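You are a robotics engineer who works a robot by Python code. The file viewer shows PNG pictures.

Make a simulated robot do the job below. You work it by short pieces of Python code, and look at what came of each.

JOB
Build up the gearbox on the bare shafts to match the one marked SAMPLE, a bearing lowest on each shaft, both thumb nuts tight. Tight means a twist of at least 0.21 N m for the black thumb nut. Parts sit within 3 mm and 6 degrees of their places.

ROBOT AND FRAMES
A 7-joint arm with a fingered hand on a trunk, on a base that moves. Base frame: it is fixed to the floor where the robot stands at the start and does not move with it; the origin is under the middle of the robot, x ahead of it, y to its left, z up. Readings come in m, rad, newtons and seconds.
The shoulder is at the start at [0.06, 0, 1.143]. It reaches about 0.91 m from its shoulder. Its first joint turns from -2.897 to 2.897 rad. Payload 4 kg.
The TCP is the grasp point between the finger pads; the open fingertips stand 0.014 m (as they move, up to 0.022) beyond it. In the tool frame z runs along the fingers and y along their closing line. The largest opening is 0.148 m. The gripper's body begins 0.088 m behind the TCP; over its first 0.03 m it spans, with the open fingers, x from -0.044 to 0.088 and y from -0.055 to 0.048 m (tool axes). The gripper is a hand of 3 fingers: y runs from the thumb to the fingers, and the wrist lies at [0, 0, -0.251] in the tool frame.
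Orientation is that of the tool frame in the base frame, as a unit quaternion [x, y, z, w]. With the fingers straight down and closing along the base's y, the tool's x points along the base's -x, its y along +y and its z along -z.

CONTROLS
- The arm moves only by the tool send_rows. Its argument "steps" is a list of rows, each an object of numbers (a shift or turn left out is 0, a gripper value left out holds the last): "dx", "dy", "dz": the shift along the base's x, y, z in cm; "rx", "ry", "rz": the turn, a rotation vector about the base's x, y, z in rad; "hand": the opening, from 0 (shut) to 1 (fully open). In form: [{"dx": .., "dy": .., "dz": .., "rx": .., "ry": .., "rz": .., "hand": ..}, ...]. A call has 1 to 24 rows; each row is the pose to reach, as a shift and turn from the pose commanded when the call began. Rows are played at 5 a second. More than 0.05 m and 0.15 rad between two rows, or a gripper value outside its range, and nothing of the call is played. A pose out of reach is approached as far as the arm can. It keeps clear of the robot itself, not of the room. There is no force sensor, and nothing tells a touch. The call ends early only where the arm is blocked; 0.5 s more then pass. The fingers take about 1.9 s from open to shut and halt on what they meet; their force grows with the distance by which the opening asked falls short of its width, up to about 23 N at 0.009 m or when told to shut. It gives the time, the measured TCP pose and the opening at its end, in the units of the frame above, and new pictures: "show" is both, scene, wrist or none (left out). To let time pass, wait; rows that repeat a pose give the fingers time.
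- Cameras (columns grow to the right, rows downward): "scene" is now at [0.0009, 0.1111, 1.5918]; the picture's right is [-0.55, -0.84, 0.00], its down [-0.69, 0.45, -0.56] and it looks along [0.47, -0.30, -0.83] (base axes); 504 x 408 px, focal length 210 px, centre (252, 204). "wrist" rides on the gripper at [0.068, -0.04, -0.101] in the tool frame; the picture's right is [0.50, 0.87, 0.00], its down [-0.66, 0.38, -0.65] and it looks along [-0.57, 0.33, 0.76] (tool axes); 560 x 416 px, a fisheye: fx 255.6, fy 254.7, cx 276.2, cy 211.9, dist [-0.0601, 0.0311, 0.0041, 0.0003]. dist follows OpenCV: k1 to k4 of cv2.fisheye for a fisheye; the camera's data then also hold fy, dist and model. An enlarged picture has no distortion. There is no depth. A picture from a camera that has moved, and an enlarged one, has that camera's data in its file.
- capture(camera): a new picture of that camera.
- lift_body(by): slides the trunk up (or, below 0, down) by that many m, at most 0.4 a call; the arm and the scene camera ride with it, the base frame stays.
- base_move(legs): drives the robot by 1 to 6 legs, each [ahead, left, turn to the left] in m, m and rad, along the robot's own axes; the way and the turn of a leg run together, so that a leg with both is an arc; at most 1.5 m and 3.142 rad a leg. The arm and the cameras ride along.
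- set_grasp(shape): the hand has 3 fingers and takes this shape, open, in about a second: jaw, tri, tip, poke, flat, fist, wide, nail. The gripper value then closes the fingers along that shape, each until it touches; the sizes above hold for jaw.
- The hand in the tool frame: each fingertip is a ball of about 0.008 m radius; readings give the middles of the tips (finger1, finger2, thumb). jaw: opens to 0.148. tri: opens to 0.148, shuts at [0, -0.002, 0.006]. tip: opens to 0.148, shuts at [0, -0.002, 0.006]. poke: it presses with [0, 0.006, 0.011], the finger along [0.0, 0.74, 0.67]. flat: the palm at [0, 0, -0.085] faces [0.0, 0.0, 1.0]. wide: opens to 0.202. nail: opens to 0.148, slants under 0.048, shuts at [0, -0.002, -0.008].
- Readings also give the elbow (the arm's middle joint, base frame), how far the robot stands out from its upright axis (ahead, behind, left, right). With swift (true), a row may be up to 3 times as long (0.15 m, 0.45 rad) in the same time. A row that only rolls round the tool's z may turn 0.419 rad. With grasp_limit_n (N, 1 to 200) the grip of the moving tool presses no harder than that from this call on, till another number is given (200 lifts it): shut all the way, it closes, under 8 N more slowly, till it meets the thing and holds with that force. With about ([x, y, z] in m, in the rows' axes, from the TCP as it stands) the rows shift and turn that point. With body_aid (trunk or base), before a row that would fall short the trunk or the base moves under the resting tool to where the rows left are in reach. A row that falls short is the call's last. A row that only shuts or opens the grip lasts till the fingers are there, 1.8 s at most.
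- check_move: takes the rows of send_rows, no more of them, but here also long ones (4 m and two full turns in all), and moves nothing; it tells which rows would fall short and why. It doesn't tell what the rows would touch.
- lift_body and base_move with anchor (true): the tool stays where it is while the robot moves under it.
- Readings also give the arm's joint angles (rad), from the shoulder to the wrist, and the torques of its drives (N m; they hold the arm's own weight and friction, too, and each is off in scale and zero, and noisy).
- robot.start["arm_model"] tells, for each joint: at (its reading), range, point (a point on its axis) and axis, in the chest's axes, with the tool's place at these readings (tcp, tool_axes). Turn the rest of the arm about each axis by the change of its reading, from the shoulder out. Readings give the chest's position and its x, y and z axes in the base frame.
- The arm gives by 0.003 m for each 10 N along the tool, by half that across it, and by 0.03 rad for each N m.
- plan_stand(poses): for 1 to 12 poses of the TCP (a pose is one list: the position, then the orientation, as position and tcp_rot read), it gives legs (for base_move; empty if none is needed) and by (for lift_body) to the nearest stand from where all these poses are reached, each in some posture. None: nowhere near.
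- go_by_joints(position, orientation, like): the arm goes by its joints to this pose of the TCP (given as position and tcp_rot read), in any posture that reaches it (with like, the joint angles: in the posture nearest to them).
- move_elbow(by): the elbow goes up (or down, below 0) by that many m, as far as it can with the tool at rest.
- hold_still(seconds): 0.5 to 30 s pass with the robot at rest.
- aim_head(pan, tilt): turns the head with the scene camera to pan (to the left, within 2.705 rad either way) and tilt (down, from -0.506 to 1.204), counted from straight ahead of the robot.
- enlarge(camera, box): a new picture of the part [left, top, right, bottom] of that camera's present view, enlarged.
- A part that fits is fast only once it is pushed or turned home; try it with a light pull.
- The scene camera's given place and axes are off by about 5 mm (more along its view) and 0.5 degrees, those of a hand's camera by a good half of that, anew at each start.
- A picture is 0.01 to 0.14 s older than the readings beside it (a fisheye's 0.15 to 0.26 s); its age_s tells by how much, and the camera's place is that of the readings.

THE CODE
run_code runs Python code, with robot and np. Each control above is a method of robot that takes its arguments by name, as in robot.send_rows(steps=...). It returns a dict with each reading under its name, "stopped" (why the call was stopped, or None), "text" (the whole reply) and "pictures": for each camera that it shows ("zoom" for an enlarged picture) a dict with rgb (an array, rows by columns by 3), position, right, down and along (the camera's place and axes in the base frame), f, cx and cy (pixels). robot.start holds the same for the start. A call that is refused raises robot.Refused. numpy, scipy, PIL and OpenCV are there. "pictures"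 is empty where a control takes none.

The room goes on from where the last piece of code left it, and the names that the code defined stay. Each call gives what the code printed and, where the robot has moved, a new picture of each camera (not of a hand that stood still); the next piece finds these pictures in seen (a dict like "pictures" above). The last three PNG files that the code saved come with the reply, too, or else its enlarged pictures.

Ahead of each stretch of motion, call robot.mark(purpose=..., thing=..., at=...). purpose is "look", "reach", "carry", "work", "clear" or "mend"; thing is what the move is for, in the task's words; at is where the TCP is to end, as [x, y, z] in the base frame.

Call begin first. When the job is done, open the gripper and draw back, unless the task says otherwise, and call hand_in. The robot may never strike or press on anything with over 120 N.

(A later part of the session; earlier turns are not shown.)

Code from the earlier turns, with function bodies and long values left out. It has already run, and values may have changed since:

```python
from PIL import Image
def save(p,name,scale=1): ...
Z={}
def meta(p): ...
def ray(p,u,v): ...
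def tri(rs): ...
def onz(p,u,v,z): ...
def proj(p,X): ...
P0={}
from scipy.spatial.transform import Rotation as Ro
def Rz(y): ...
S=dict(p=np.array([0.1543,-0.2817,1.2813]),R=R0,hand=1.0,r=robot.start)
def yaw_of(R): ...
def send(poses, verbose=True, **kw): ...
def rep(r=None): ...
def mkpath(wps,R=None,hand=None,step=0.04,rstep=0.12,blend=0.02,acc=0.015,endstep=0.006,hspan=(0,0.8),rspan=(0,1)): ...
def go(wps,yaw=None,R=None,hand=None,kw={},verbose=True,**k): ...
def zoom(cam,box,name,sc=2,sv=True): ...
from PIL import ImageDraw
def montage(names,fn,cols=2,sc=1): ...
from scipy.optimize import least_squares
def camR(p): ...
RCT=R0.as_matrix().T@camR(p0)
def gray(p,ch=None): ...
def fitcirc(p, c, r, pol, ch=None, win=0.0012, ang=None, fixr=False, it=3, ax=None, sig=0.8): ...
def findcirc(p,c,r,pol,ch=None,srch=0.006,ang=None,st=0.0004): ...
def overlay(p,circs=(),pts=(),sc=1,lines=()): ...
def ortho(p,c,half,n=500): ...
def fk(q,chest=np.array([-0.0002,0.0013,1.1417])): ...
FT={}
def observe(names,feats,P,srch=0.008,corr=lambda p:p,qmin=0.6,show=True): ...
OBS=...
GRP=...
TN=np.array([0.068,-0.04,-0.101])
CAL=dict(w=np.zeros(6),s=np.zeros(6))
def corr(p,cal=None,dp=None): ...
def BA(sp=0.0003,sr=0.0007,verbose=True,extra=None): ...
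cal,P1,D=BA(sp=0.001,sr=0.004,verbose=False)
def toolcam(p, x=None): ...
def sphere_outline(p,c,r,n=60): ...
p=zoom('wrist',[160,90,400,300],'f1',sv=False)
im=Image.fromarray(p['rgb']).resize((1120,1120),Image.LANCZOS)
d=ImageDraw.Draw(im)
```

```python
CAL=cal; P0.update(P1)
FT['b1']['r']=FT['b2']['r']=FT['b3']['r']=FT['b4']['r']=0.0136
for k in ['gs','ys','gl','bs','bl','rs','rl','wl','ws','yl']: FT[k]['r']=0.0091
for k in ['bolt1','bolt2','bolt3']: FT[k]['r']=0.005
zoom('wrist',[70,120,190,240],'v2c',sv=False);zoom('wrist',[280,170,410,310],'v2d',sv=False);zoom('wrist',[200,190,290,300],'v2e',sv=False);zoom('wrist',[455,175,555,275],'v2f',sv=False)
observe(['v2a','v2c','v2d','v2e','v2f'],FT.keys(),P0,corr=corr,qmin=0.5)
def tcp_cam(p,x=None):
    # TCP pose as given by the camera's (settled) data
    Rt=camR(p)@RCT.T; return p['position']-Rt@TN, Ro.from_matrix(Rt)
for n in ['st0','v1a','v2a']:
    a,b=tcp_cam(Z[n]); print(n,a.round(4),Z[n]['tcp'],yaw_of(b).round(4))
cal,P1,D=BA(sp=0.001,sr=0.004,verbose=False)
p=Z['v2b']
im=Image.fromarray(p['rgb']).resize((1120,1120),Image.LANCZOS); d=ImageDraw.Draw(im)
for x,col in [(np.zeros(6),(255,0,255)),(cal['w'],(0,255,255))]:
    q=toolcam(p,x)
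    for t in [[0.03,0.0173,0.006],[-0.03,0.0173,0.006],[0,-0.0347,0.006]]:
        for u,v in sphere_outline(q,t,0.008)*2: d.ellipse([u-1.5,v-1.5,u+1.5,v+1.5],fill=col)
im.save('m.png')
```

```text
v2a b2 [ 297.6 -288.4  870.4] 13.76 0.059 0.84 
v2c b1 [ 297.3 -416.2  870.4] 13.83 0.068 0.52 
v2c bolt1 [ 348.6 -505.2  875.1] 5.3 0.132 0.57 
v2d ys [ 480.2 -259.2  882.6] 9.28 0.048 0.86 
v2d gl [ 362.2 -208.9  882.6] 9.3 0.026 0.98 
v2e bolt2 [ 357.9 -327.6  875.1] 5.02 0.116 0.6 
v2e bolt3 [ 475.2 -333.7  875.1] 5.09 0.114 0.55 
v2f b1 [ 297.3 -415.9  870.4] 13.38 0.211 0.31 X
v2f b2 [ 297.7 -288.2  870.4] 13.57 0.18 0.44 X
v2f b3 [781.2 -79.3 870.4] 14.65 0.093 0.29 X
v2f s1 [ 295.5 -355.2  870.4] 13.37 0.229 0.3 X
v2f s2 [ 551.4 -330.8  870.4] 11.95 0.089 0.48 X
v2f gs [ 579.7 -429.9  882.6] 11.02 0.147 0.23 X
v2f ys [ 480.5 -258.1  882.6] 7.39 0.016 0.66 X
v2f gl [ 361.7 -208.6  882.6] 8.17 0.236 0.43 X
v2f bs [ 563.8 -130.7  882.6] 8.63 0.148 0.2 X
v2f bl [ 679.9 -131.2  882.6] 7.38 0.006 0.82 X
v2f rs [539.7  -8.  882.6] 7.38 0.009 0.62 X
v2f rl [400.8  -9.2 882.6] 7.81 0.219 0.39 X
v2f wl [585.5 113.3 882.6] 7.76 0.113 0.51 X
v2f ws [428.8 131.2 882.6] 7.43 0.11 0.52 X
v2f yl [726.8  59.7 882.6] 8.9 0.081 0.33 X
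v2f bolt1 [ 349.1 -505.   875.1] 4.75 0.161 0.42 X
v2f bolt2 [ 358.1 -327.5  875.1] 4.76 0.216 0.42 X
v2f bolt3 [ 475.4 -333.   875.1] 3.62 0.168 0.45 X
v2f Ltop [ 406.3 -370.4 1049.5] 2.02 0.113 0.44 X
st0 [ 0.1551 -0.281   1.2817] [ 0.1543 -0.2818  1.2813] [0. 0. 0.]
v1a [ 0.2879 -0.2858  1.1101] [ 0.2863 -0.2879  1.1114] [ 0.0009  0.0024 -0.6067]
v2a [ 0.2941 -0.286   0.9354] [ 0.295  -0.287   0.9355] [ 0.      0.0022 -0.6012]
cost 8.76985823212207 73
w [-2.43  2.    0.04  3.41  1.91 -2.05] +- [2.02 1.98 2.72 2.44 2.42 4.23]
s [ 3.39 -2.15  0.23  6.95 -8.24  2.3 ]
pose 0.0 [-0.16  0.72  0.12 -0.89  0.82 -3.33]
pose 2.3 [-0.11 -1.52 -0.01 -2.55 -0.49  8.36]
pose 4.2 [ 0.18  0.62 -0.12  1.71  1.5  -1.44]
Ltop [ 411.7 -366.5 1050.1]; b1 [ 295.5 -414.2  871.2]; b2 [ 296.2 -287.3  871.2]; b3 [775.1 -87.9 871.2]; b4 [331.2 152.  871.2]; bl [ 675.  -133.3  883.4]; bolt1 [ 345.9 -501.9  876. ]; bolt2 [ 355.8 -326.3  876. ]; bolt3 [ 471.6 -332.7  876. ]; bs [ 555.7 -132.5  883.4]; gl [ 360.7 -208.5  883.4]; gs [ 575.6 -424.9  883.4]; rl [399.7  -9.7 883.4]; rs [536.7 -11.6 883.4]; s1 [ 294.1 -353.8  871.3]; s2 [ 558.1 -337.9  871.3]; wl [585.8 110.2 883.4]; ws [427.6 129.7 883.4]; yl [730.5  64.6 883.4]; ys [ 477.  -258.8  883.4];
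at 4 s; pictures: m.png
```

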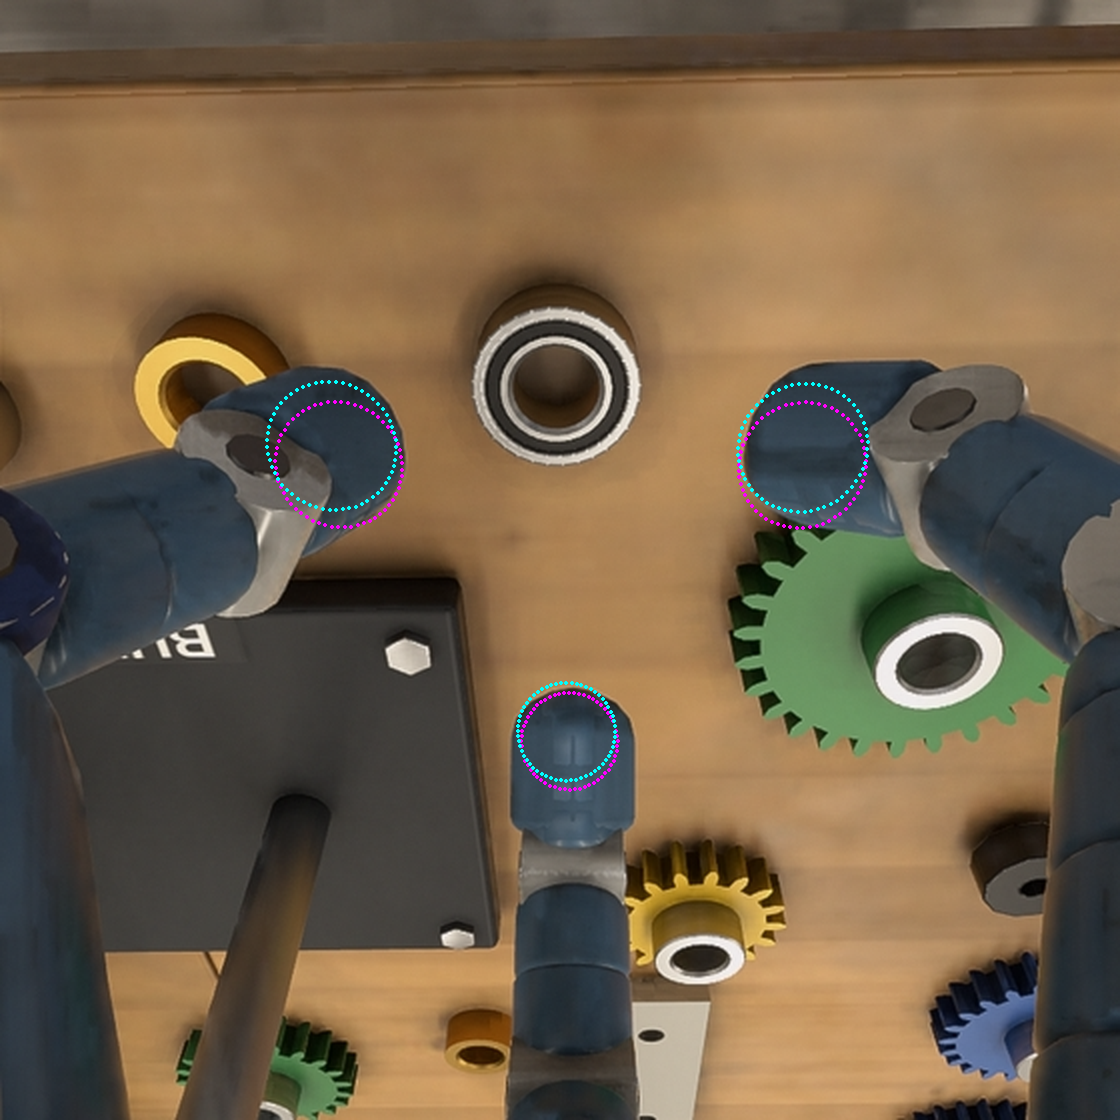

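```python
CAL=cal; P0.update(P1)
def cp(n): return corr(Z[n],CAL,D.get(Z[n]['t']) if Z[n]['cam']=='wrist' else None)
p=cp('v2a'); b=P0['b2']
print(fitcirc(p,b,0.016,-1,win=0.0008), fitcirc(p,b,0.011,-1,win=0.0008),fitcirc(p,b,0.0092,1,win=0.0008))
im1=overlay(p,[(b-[0,0,h],0.016) for h in (0,0.009,0.012)]+[(b-[0,0,h],0.008) for h in (0.012,)],sc=2).crop((260,260,860,860))
p=cp('v2d'); g=P0['gl']
im2=overlay(p,[(g,0.014),(g-[0,0,0.012],0.014),(g-[0,0,0.012],0.045),(g-[0,0,0.024],0.045)],sc=2)
im1=im1.resize((1120,1120),Image.LANCZOS)
montage([im1,im2],'m.png',sc=0.8)
```

```text
(array([ 0.29612016, -0.2874594 ,  0.87121048]), np.float64(0.015554837146780725), 0.044290363643759864, 0.8416666666666667) (array([ 0.29610243, -0.2874851 ,  0.87121048]), np.float64(0.010521700890157257), 0.01681620849780102, 1.0) (array([ 0.29611115, -0.28748652,  0.87121048]), np.float64(0.009279914503176945), 0.011902348473854778, 1.0)
at 4 s; pictures: m.png
```

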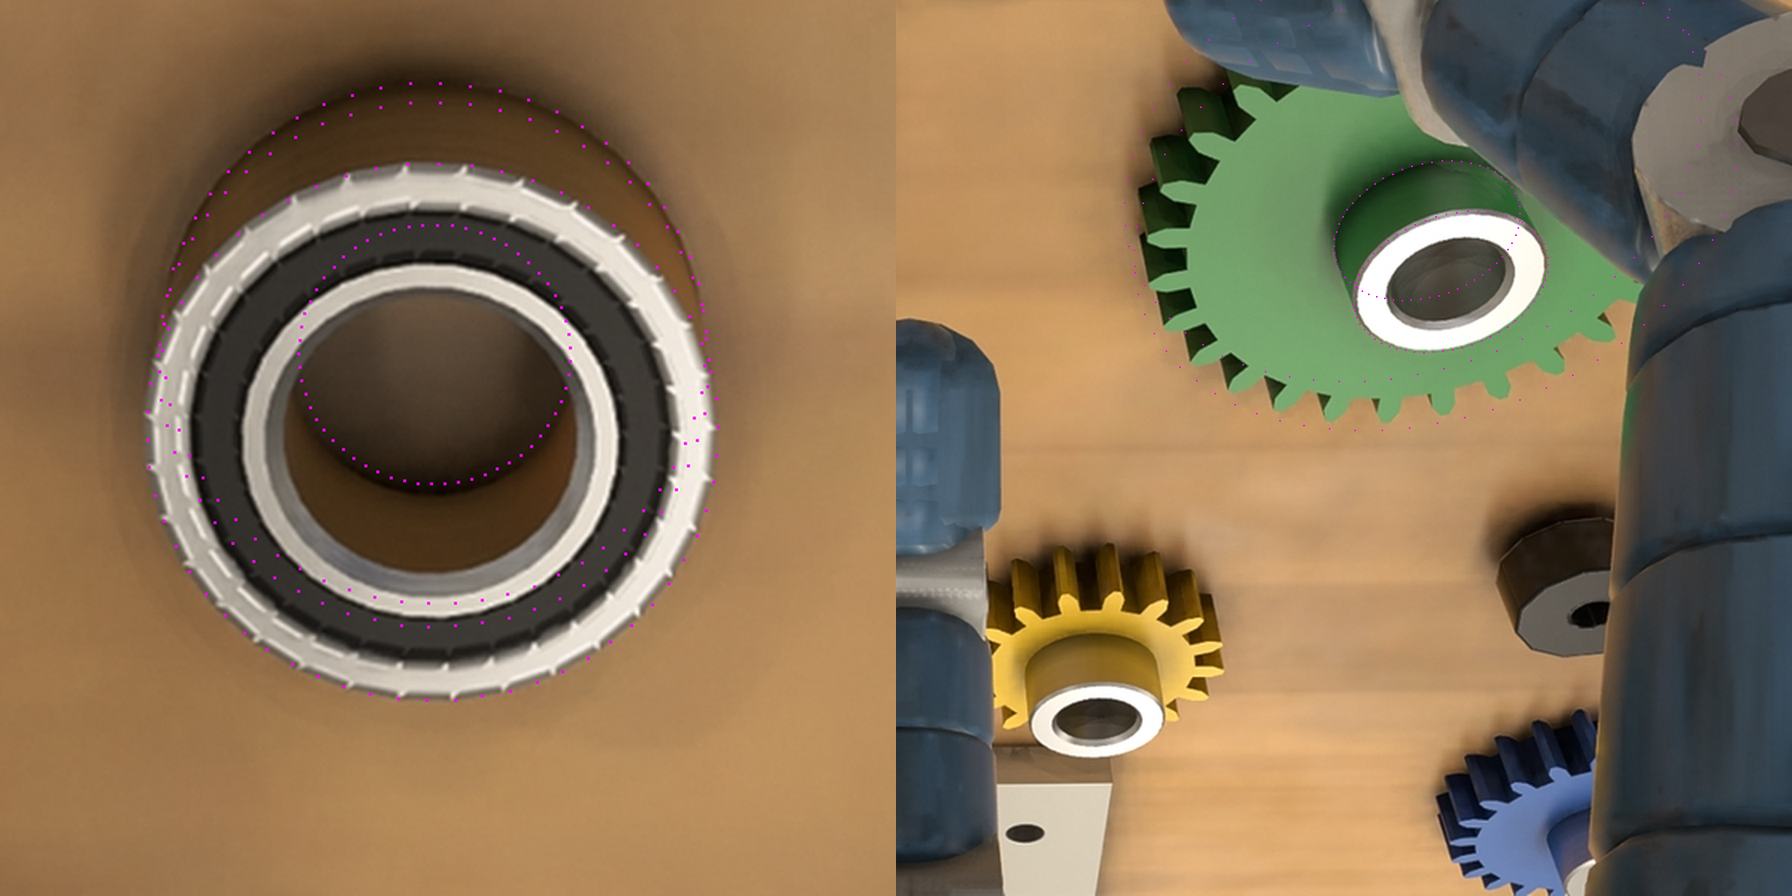

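```python
robot.mark(purpose='reach',thing='bearing',at=[0.2968,-0.2882,0.8755])
r=go([[0.2968,-0.2882,0.90],[0.2968,-0.2882,0.8755]],hand=0.31,blend=0.005,endstep=0.003,acc=0.008)
zoom('wrist',[190,110,370,290],'v3a',sv=False)
p=toolcam(Z['v3a']); c=findcirc(p,[0,0,0.004],0.0105,-1); print(fitcirc(p,c,0.0105,-1),fitcirc(p,c,0.0093,1))
save(Z['v3a'],'m.png',2)
```

```text
t 5.7 pos [0.298, -0.2882, 0.8831] err mm [1.2 0.  7.6] rot err mrad [ -0.3 -14.6   0.8] w 0.0466 stop None
  tips [[0.0272, 0.0154, 0.0068], [-0.0223, 0.0138, 0.0026], [0.0006, -0.0303, 0.0056]] q [0.623, 0.564, -0.307, 2.171, 0.405, 0.45, -2.222] tau [1.19, -5.46, -0.42, -0.44, -0.41, 0.11, 0.01] chest [-0.0009, 0.0005, 1.142]
(array([0.00288309, 0.00335459, 0.004     ]), np.float64(0.0107505547214501), 0.1986134105130382, 0.23333333333333334) (array([0.00263993, 0.00362347, 0.004     ]), np.float64(0.008509059323993729), 0.21146482603121175, 0.325)
at 6 s; pictures: scene, wrist, m.png
```

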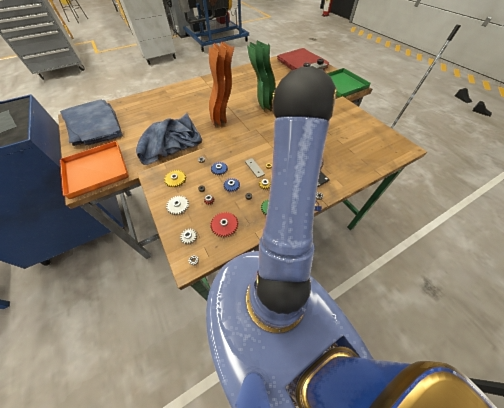

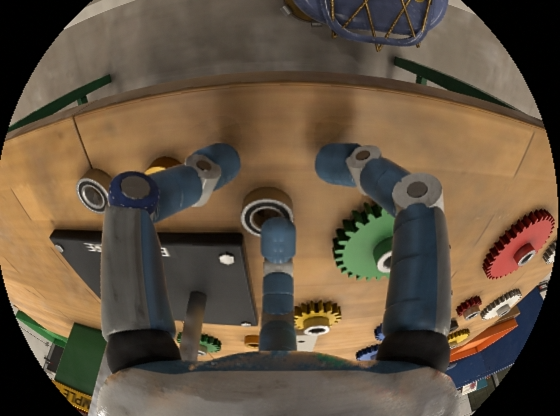

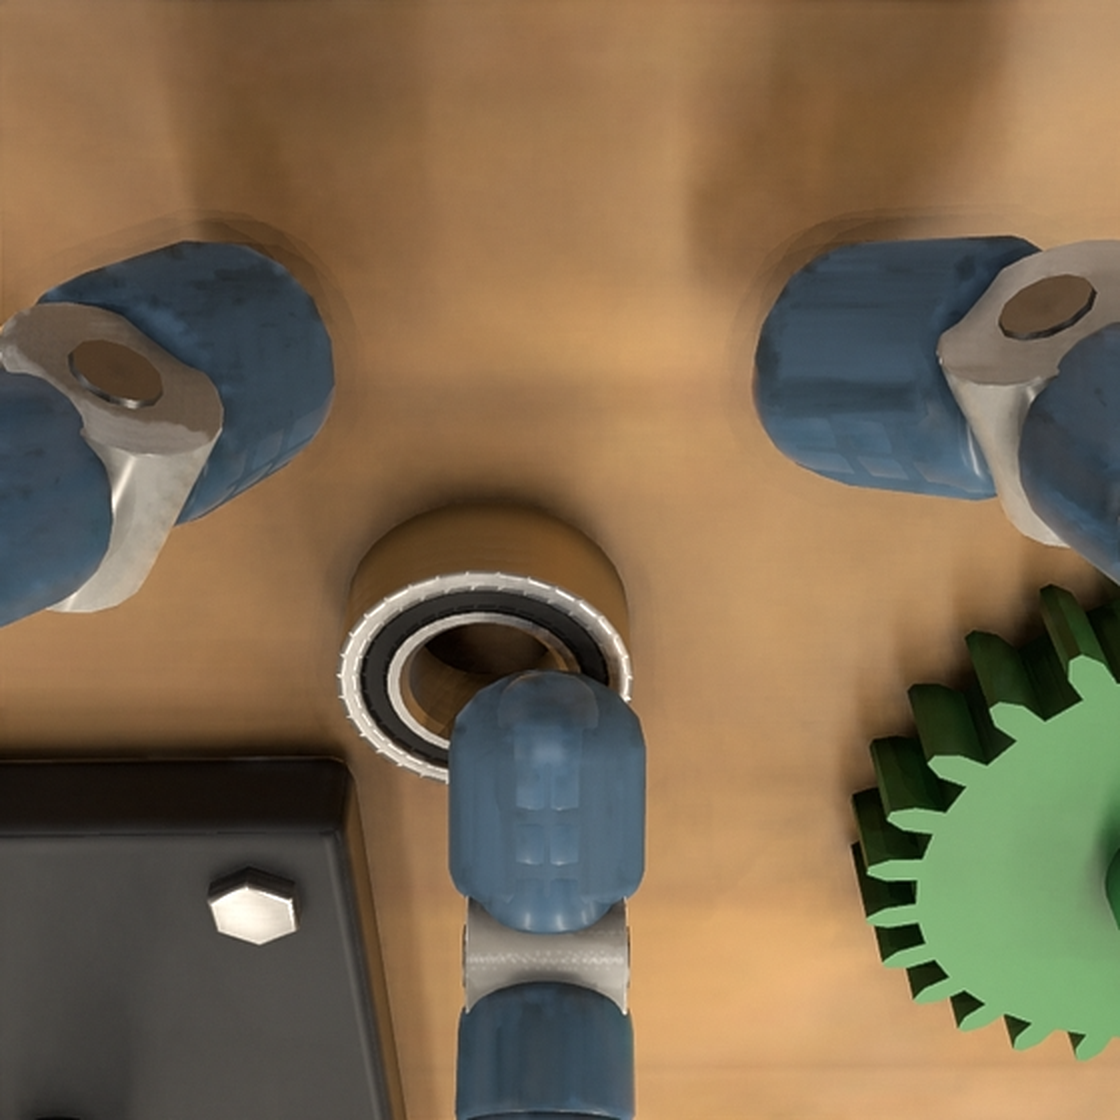

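```python
p=corr(Z['v3a']); print(meta(p))
c=onz(p,486/2,678/2,0.8712); print(c)
print(fitcirc(p,c,0.0105,-1,ang=np.arange(90,290,3),win=0.002),fitcirc(p,c,0.0136,1,ang=np.arange(90,290,3),win=0.002))
print('bolt2',onz(p,253/2,910/2,0.876),P0['bolt2'])
zoom('wrist',[330,190,450,310],'v3b',sv=False)
observe(['v3b'],['gl'],P0,corr=corr,qmin=2)
zoom('wrist',[280,270,360,350],'v3c',sv=False)
observe(['v3c'],['ys'],P0,corr=corr,qmin=2)
montage([overlay(corr(Z[n]),[(P0['b2'],0.016),(P0['bolt2'],0.005),(P0['gl'],0.014),(P0['ys'],0.014)]) for n in ['v3a','v3b','v3c']],'m.png',cols=3)
```

```text
{'position': array([ 0.22113666, -0.28173374,  0.98390189]), 'right': array([ 0.07593908,  0.99710689, -0.00333229]), 'down': array([ 0.74696766, -0.05467421,  0.66260852]), 'along': array([ 0.66050933, -0.052807  , -0.74895851]), 'f': 705.4, 'cx': 266.8, 'cy': 320.8, 'age_s': 0.185, 'rgb': (560, 560, 3), 'cam': 'wrist', 'tcp': array([ 0.298 , -0.2882,  0.8831]), 'quat': array([0.295, 0.955, 0.002, 0.007]), 't': 5.7}
[ 0.32543993 -0.29526562  0.8712    ]
(array([ 0.32678407, -0.29549928,  0.8712    ]), np.float64(0.010703302267849754), 0.013506025241983502, 0.8955223880597015) (array([ 0.32711444, -0.29476023,  0.8712    ]), np.float64(0.014522751317827324), 0.09157839859130965, 0.6119402985074627)
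bolt2 [ 0.35769917 -0.32708513  0.876     ] [ 0.35575072 -0.32629669  0.87602926]
v3b gl [ 363.8 -207.   883.4] 9.58 0.041 0.38 X
v3c ys [ 484.  -258.3  883.4] 9.49 0.031 0.68 X
at 6 s; pictures: m.png
```

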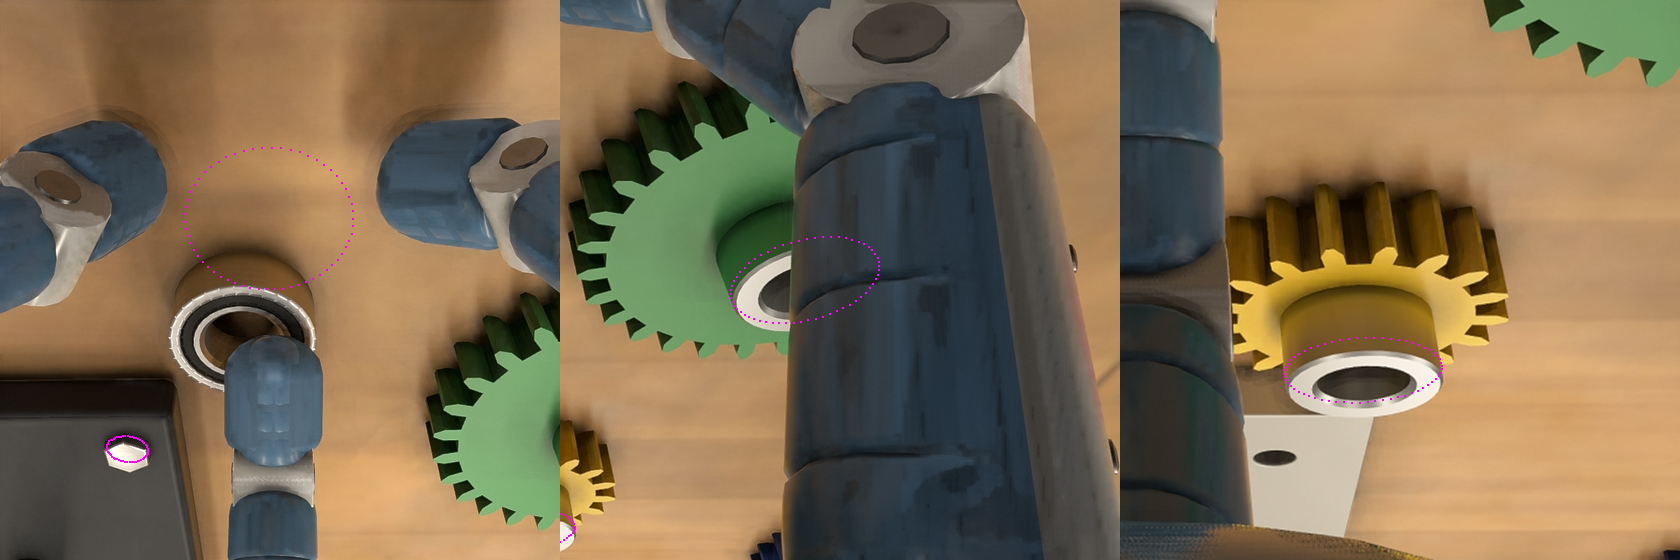

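```python
Ssave=dict(S)
S.update(p=np.array([0.295,-0.287,0.935]),hand=0.36)
for p,R,h in mkpath([[0.2968,-0.2882,0.90],[0.2968,-0.2882,0.8755]],hand=0.31,blend=0.005,endstep=0.003,acc=0.008): print(p.round(4),yaw_of(R).round(3),round(h,3))
S.update(Ssave)
print(S['r']['text'])
print([m for m in dir(robot) if not m.startswith('_')])
```

```text
[ 0.2954 -0.2873  0.9265] [ 0.   0.  -0.6] 0.351
[ 0.2962 -0.2878  0.9116] [ 0.   0.  -0.6] 0.335
[ 0.2968 -0.2882  0.8936] [ 0.   0.  -0.6] 0.316
[ 0.2968 -0.2882  0.8814] [ 0.   0.  -0.6] 0.31
[ 0.2968 -0.2882  0.8755] [ 0.   0.  -0.6] 0.31
t: 5.7
position: [0.298, -0.2882, 0.8831]
tcp_rot: [0.295, 0.955, 0.002, 0.007]
gripper_width: 0.0466
shape: jaw
fingertips: [[0.0272, 0.0154, 0.0068], [-0.0223, 0.0138, 0.0026], [0.0006, -0.0303, 0.0056]]
joint angles: [0.623, 0.564, -0.307, 2.171, 0.405, 0.45, -2.222]
joint torques: [1.19, -5.46, -0.42, -0.44, -0.41, 0.11, 0.01]
elbow: [0.2224, -0.1316, 1.4057]
joints allow a turn about the tool's z of: [5.934, -2.094]
trunk travel left (down, up): [-0.578, 0.012]
robot x, y, heading: [0.0038, -0.0013, 0.003]
stands out: [0.367, 0.285, 0.297, 0.353]
chest position: [-0.0009, 0.0005, 1.142]
chest axes: [[1.0, 0.0, 0.0005], [0.0, 1.0, -0.0006], [-0.0005, 0.0006, 1.0]]
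head pan, tilt: [-0.579, 0.979]
['Refused', 'start']
at 6 s; pictures: none, as the robot has not moved
```

```python
robot.mark(purpose='mend',thing='bearing',at=[0.325,-0.295,0.915])
r=go([[0.2968,-0.2882,0.908],[0.325,-0.295,0.915]],blend=0.006,endstep=0.003,acc=0.008)
zoom('wrist',[190,90,370,270],'v4a',sv=False)
p=corr(Z['v4a']); c=findcirc(p,[0.325,-0.294,0.8712],0.0105,-1,srch=0.015); print(fitcirc(p,c,0.0105,-1),fitcirc(p,c,0.0093,1))
print(tcp_cam(Z['v4a'])[0])
save(Z['v4a'],'m.png',1.5)
```

```text
t 7.1 pos [0.3247, -0.2952, 0.9166] err mm [-0.3 -0.2  1.6] rot err mrad [ 0.6  1.9 -1.1] w 0.0467 stop None
  tips [[0.0272, 0.0154, 0.0068], [-0.0268, 0.0163, 0.0064], [0.0001, -0.0311, 0.0058]] q [0.503, 0.536, -0.4, 2.077, 0.36, 0.595, -2.122] tau [0.92, -13.0, -1.04, -4.97, 0.02, -0.16, 0.0] chest [0.0001, 0.0006, 1.1427]
(array([ 0.33354887, -0.29703604,  0.8712    ]), np.float64(0.010521063334615161), 0.0204794323412898, 1.0) (array([ 0.33355673, -0.29705671,  0.8712    ]), np.float64(0.009263338607382062), 0.020558838193157625, 0.8416666666666667)
[ 0.32559001 -0.29415917  0.91533966]
at 7 s; pictures: scene, wrist, m.png
```

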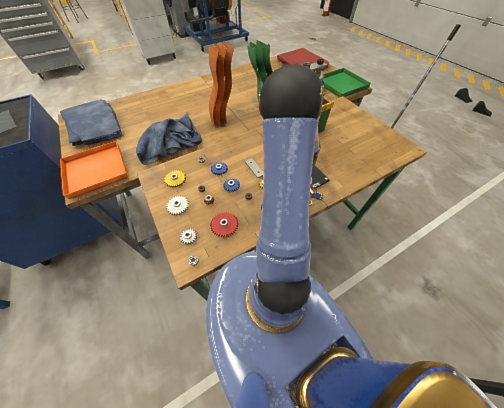

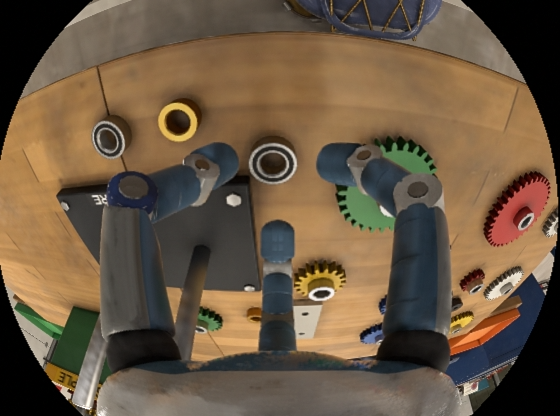

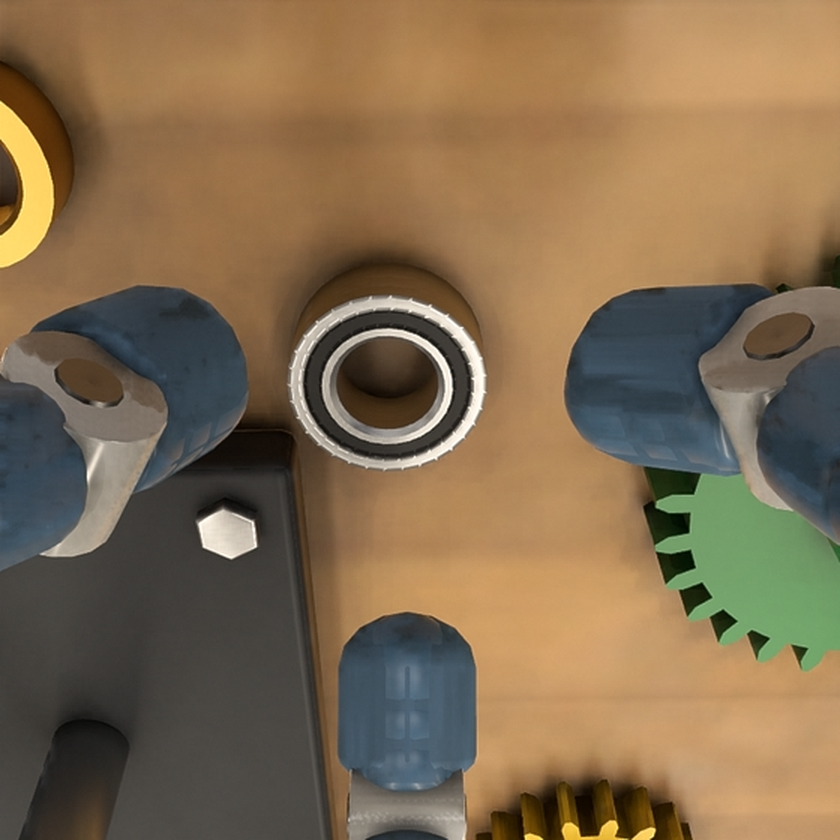

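```python
robot.mark(purpose='reach',thing='bearing',at=[0.333,-0.2975,0.8765])
r=go([[0.333,-0.2975,0.905],[0.333,-0.2975,0.8765]],blend=0.003,endstep=0.003,acc=0.004)
zoom('wrist',[200,110,360,270],'v5a',sv=False)
def ring_in_tool(p,rad,pol,z0=0.004,ch=None,c0=(0,0),srch=0.008,ang=None):
    q=toolcam(p); c=findcirc(q,[c0[0],c0[1],z0],rad,pol,ch,srch=srch,ang=ang); c,r,res,qq=fitcirc(q,c,rad,pol,ch,ang=ang)
    return q['position']+(c-q['position'])*rad/r,res,qq
print(ring_in_tool(Z['v5a'],0.01052,-1),ring_in_tool(Z['v5a'],0.00927,1))
save(Z['v5a'],'m.png',1.5)
```

```text
t 8.4 pos [0.333, -0.2972, 0.8769] err mm [0.  0.3 0.4] rot err mrad [ 0.6  1.9 -1.1] w 0.0467 stop None
  tips [[0.0272, 0.0154, 0.0068], [-0.0268, 0.0163, 0.0064], [0.0001, -0.0311, 0.0058]] q [0.548, 0.639, -0.335, 2.053, 0.407, 0.517, -2.15] tau [0.72, -14.48, -1.15, -4.73, 0.02, -0.16, 0.02] chest [0.0001, 0.0005, 1.1427]
(array([ 0.00094727, -0.00086723,  0.00799515]), 0.014911954745254339, 1.0) (array([ 0.00093616, -0.00086285,  0.00800343]), 0.014696666240990317, 0.875)
at 8 s; pictures: scene, wrist, m.png
```

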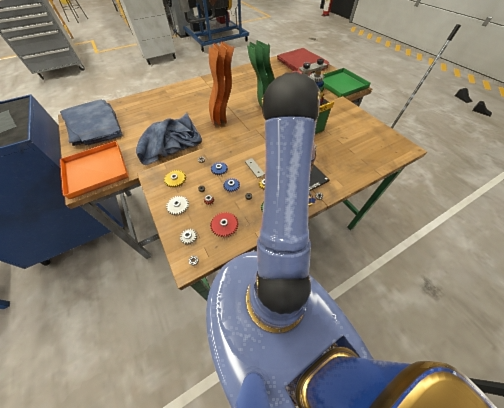

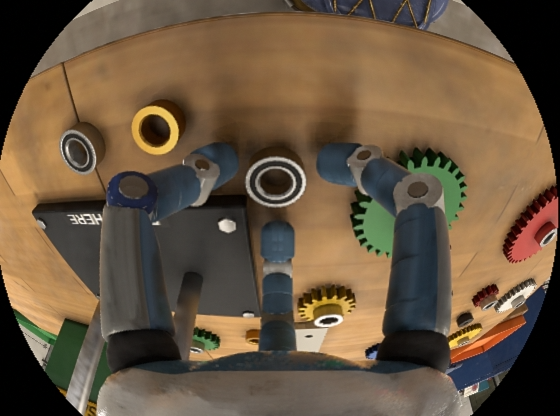

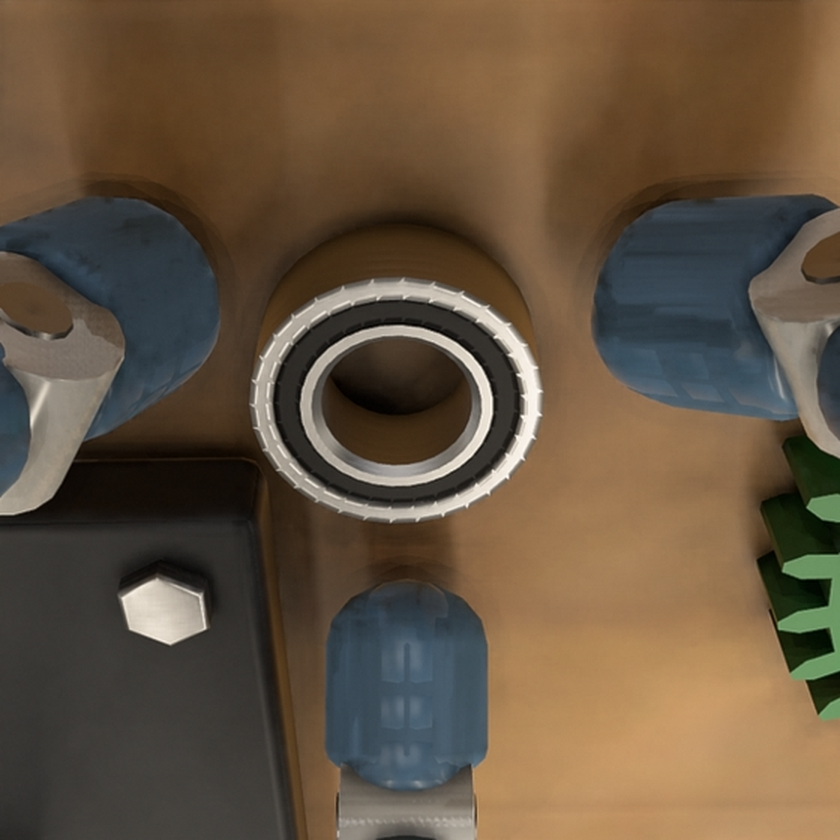

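```python
zoom('wrist',[50,90,200,190],'v5b',sv=False);zoom('wrist',[195,195,275,330],'v5c',sv=False);zoom('wrist',[290,275,365,340],'v5d',sv=False)
P0['b2n']=np.array([0.3336,-0.297,0.8712]);FT['b2n']=FT['b2'];GRP['b2n']='B'
observe(['v4a','v5a'],['b2n','bolt2'],P0,corr=corr,qmin=0.5)
observe(['v5b'],['b1','s1'],P0,corr=corr,qmin=0.5)
observe(['v5c'],['bolt2','bolt3'],P0,corr=corr,qmin=0.4)
observe(['v5d'],['ys'],P0,corr=corr,qmin=0.5,srch=0.015)
cal,P1,D=BA(sp=0.001,sr=0.004,verbose=False)
for n in ['st0','v1a','v2a','v4a','v5a']:
    a,b=tcp_cam(Z[n]); print(n,a.round(4),Z[n]['tcp'],yaw_of(b).round(4))
for k,n,uv,ar in OBS:
    if k in('b2','b2n','s1','b1') and Z[n]['cam']=='wrist':
        p=corr(Z[n],cal,D[Z[n]['t']]); print(k,n,round(ar*np.linalg.norm(P1[k]-p['position'])*1e3,2))
```

```text
v4a b2n [ 333.5 -296.9  871.2] 13.67 0.059 0.95 
v4a bolt2 [ 357.4 -326.8  876. ] 5.02 0.116 0.64 
v5a b2n [ 331.1 -296.2  871.2] 13.4 0.085 0.71 
v5a bolt2 [ 354.4 -325.5  876. ] 4.87 0.094 0.67 
v5b b1 [ 295.5 -411.9  871.2] 13.14 0.057 0.87 
v5b s1 [ 294.1 -352.6  871.3] 13.21 0.022 1.0 
v5c bolt2 [ 354.3 -325.5  876. ] 4.84 0.093 0.64 
v5c bolt3 [ 468.1 -331.5  876. ] 4.9 0.118 0.42 
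v5d ys [ 473.1 -259.1  883.4] 9.06 0.022 0.82 
cost 10.715852523968525 82
w [-2.24  1.94  0.21  3.49  2.43 -1.71] +- [1.94 1.94 2.72 2.17 2.2  4.1 ]
s [ 2.79 -1.26  0.92  7.08 -8.37  2.61]
pose 0.0 [-0.19  0.63  0.35 -0.85  0.15 -2.79]
pose 2.3 [ 0.23 -1.61 -0.23 -2.81 -1.09  8.91]
pose 4.2 [ 0.58  0.49 -0.76  1.73  1.22 -0.82]
pose 7.1 [-0.77  0.3  -0.39  1.02  2.36 -0.48]
pose 8.4 [ 0.05 -0.09  1.08 -0.32 -0.55 -0.95]
Ltop [ 412.4 -366.8 1049.3]; b1 [ 296.  -414.6  869.9]; b2 [ 296.6 -287.3  869.9]; b2n [ 332.4 -296.5  869.9]; b3 [776.9 -87.3 869.9]; b4 [331.7 153.2 869.9]; bl [ 676.5 -132.8  882.1]; bolt1 [ 346.5 -502.6  874.7]; bolt2 [ 356.4 -326.4  874.7]; bolt3 [ 472.6 -332.8  874.7]; bs [ 556.9 -132.   882.1]; gl [ 361.3 -208.3  882.1]; gs [ 576.9 -425.3  882.1]; rl [400.4  -8.9 882.1]; rs [537.8 -10.8 882.1]; s1 [ 294.6 -354.   869.9]; s2 [ 559.3 -338.   869.9]; wl [586.9 111.4 882.1]; ws [428.3 130.9 882.1]; yl [732.2  65.7 882.1]; ys [ 478.  -258.7  882.1]; 
st0 [ 0.1551 -0.281   1.2817] [ 0.1543 -0.2818  1.2813] [0. 0. 0.]
v1a [ 0.2879 -0.2858  1.1101] [ 0.2863 -0.2879  1.1114] [ 0.0009  0.0024 -0.6067]
v2a [ 0.2941 -0.286   0.9354] [ 0.295  -0.287   0.9355] [ 0.      0.0022 -0.6012]
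v4a [ 0.3256 -0.2942  0.9153] [ 0.3247 -0.2952  0.9166] [-0.0011  0.0019 -0.6017]
v5a [ 0.3338 -0.2963  0.8771] [ 0.333  -0.2972  0.8769] [ 1.000e-04  1.200e-03 -6.009e-01]
b1 st0 13.68
b2 st2 13.71
s1 st2 13.52
b1 v1a 13.75
b2 v1a 13.7
s1 v1a 13.53
b2 v2a 13.72
b1 v2c 13.76
b2n v4a 13.72
b2n v5a 13.68
b1 v5b 13.42
s1 v5b 13.5
at 8 s; pictures: 075_zoom.png, 076_zoom.png, 077_zoom.png
```

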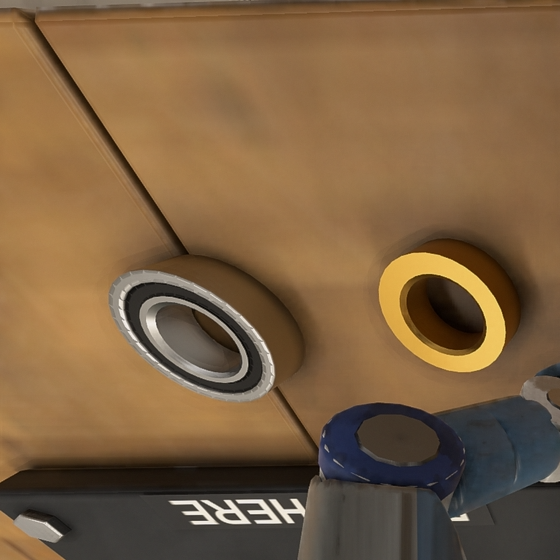

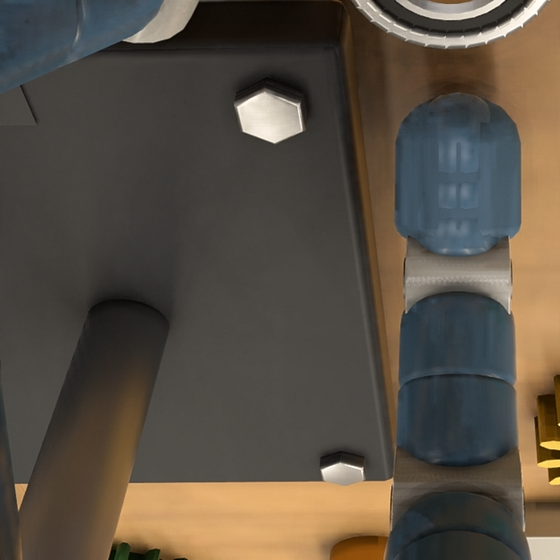

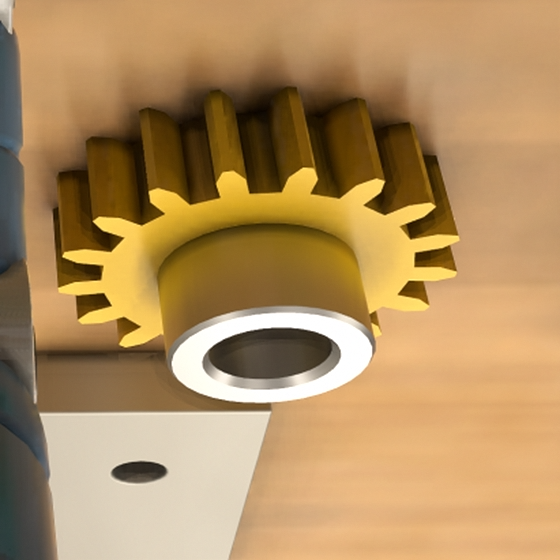

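```python
CAL=cal; P0.update(P1)
r=send([(np.array([0.3328,-0.298,0.8745]),S['R'],None),(np.array([0.3328,-0.298,0.8725]),S['R'],None)])
zoom('wrist',[200,110,360,270],'v6a',sv=False)
print(ring_in_tool(Z['v6a'],0.01052,-1))
```

```text
t 9.0 pos [0.3337, -0.2978, 0.8753] err mm [0.9 0.2 2.8] rot err mrad [-1.9  0.6 -1.1] w 0.0469 stop None
  tips [[0.0272, 0.0154, 0.0068], [-0.0268, 0.0163, 0.0064], [0.0001, -0.0311, 0.0058]] q [0.552, 0.642, -0.33, 2.053, 0.41, 0.508, -2.154] tau [0.77, -11.91, -0.64, -4.47, 0.02, -0.2, 0.02] chest [-0.0001, 0.0007, 1.1428]
(array([ 0.00093864, -0.00097552,  0.00450843]), 0.0134810879241571, 1.0)
at 9 s; pictures: scene, wrist, 079_zoom.png
```

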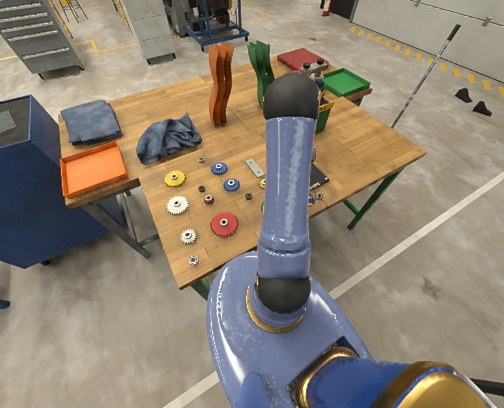

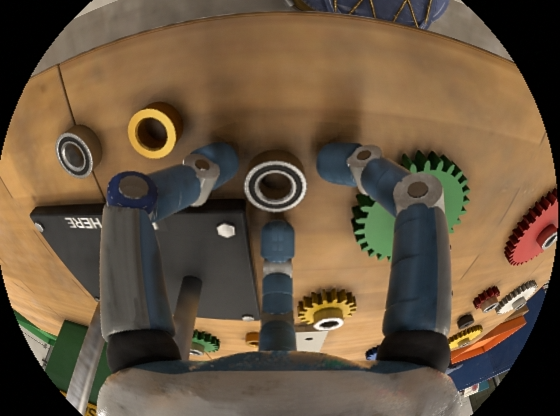

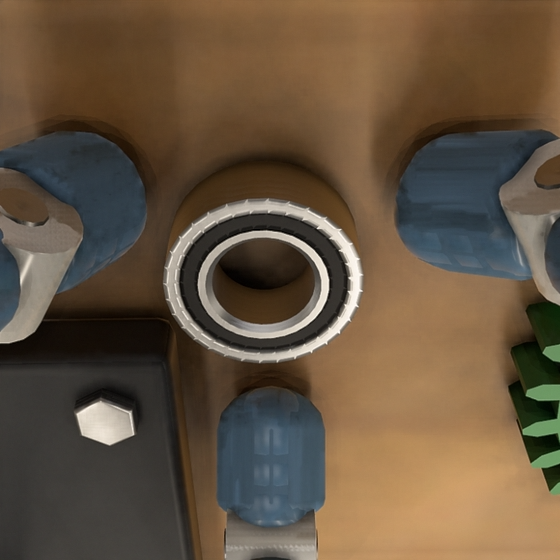

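```python
r=send([(S['p'],S['R'],0.0)],grasp_limit_n=12)
zoom('wrist',[200,110,360,270],'v7a',sv=False)
print(ring_in_tool(Z['v7a'],0.01052,-1))
```

```text
t 9.7 pos [0.3333, -0.298, 0.8746] err mm [0.5 0.  2.1] rot err mrad [-1.9  0.6 -1.1] w 0.0342 stop None
  tips [[0.0224, 0.0133, 0.0055], [-0.022, 0.0128, 0.0056], [-0.0001, -0.0237, 0.0068]] q [0.55, 0.642, -0.332, 2.053, 0.41, 0.508, -2.152] tau [-0.61, -12.25, -0.55, -4.2, 0.03, 0.04, 0.11] chest [-0.0002, 0.0006, 1.1427]
(array([ 0.00122779, -0.0008344 ,  0.00359163]), 0.013183633626877057, 1.0)
at 10 s; pictures: scene, wrist, 082_zoom.png
```

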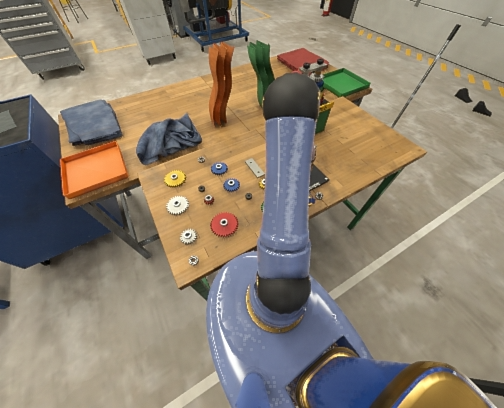

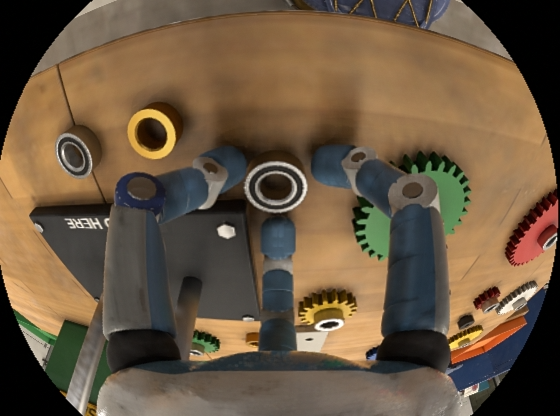

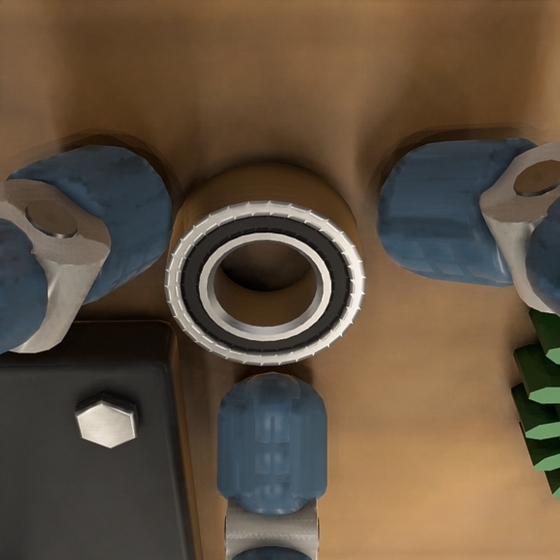

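```python
r=robot.hold_still(seconds=0.5); S['r']=r; rep()
zoom('wrist',[200,110,360,270],'v7b',sv=False)
print(ring_in_tool(Z['v7b'],0.01052,-1))
save(Z['v7b'],'m.png',1.5)
```

```text
t 10.3 pos [0.3337, -0.2985, 0.8746] err mm [ 0.9 -0.5  2.1] rot err mrad [-1.9  0.6 -1.1] w 0.0303 stop None
  tips [[0.0214, 0.0125, 0.006], [-0.0166, 0.01, 0.0063], [0.0, -0.0225, 0.0062]] q [0.55, 0.642, -0.332, 2.051, 0.41, 0.508, -2.152] tau [0.89, -12.32, -1.09, -3.39, -0.15, 0.21, 0.03] chest [0.0001, 0.0007, 1.1427]
(array([0.00092202, 0.00184919, 0.00393534]), 0.020614164978533883, 1.0)
at 10 s; pictures: scene, wrist, m.png
```

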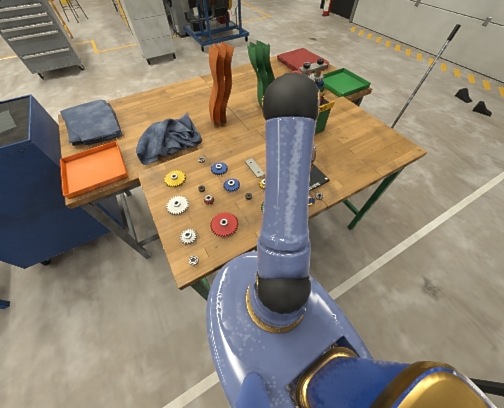

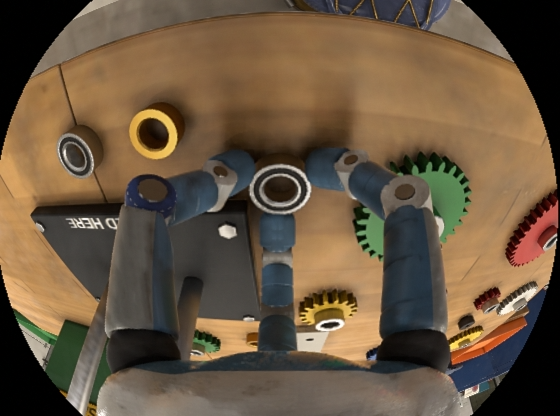

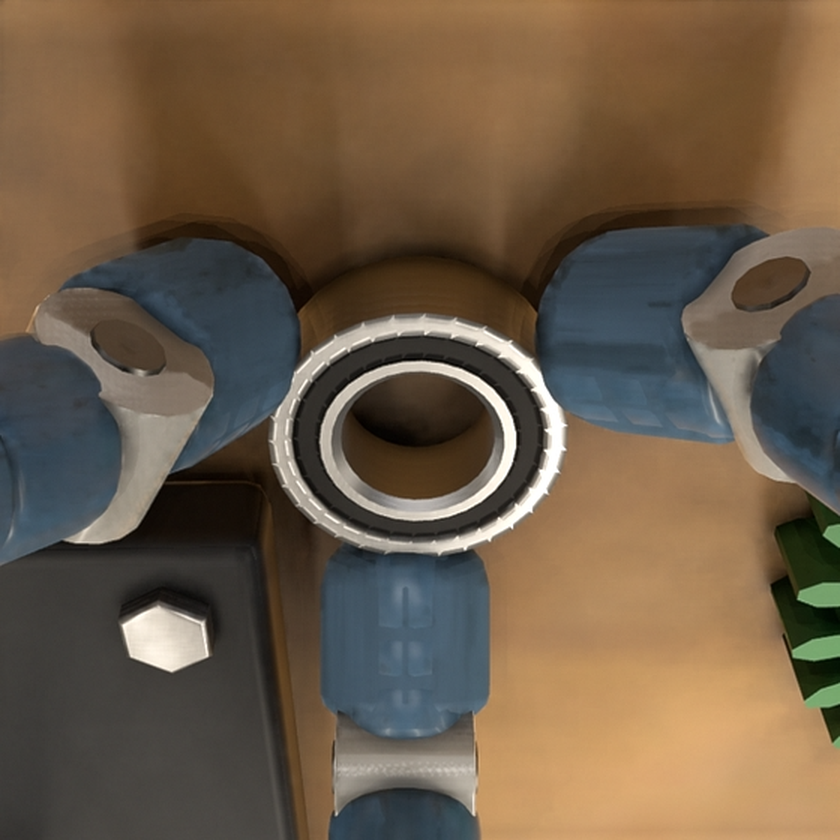

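```python
robot.mark(purpose='carry',thing='bearing',at=[0.413,-0.368,0.975])
r=go([[0.3328,-0.298,0.93],[0.345,-0.308,1.10],[0.414,-0.369,1.11],[0.414,-0.369,1.098]],blend=0.012,endstep=0.003,acc=0.01)
zoom('wrist',[215,110,345,240],'v8a',sv=False);zoom('wrist',[150,50,400,290],'v8b',sv=False)
print(ring_in_tool(Z['v8a'],0.01052,-1)); print(tcp_cam(Z['v8a'])[0])
montage(['v8a','v8b'],'m.png',sc=1.4)
```

```text
t 13.2 pos [0.4142, -0.3691, 1.0993] err mm [ 0.2 -0.1  1.3] rot err mrad [-1.3  2.5 -1.1] w 0.0282 stop None
  tips [[0.0199, 0.0104, 0.0044], [-0.0154, 0.0089, 0.0039], [0.0, -0.0211, 0.0058]] q [0.489, 0.541, -0.475, 1.398, 0.25, 1.264, -1.951] tau [0.05, -15.47, -1.48, -7.49, -0.06, -0.11, 0.03] chest [-0.0, 0.0006, 1.1422]
(array([0.00315563, 0.0003849 , 0.00136195]), 0.12114456452761747, 0.65)
[ 0.41414737 -0.36761627  1.09849884]
at 13 s; pictures: scene, wrist, m.png
```

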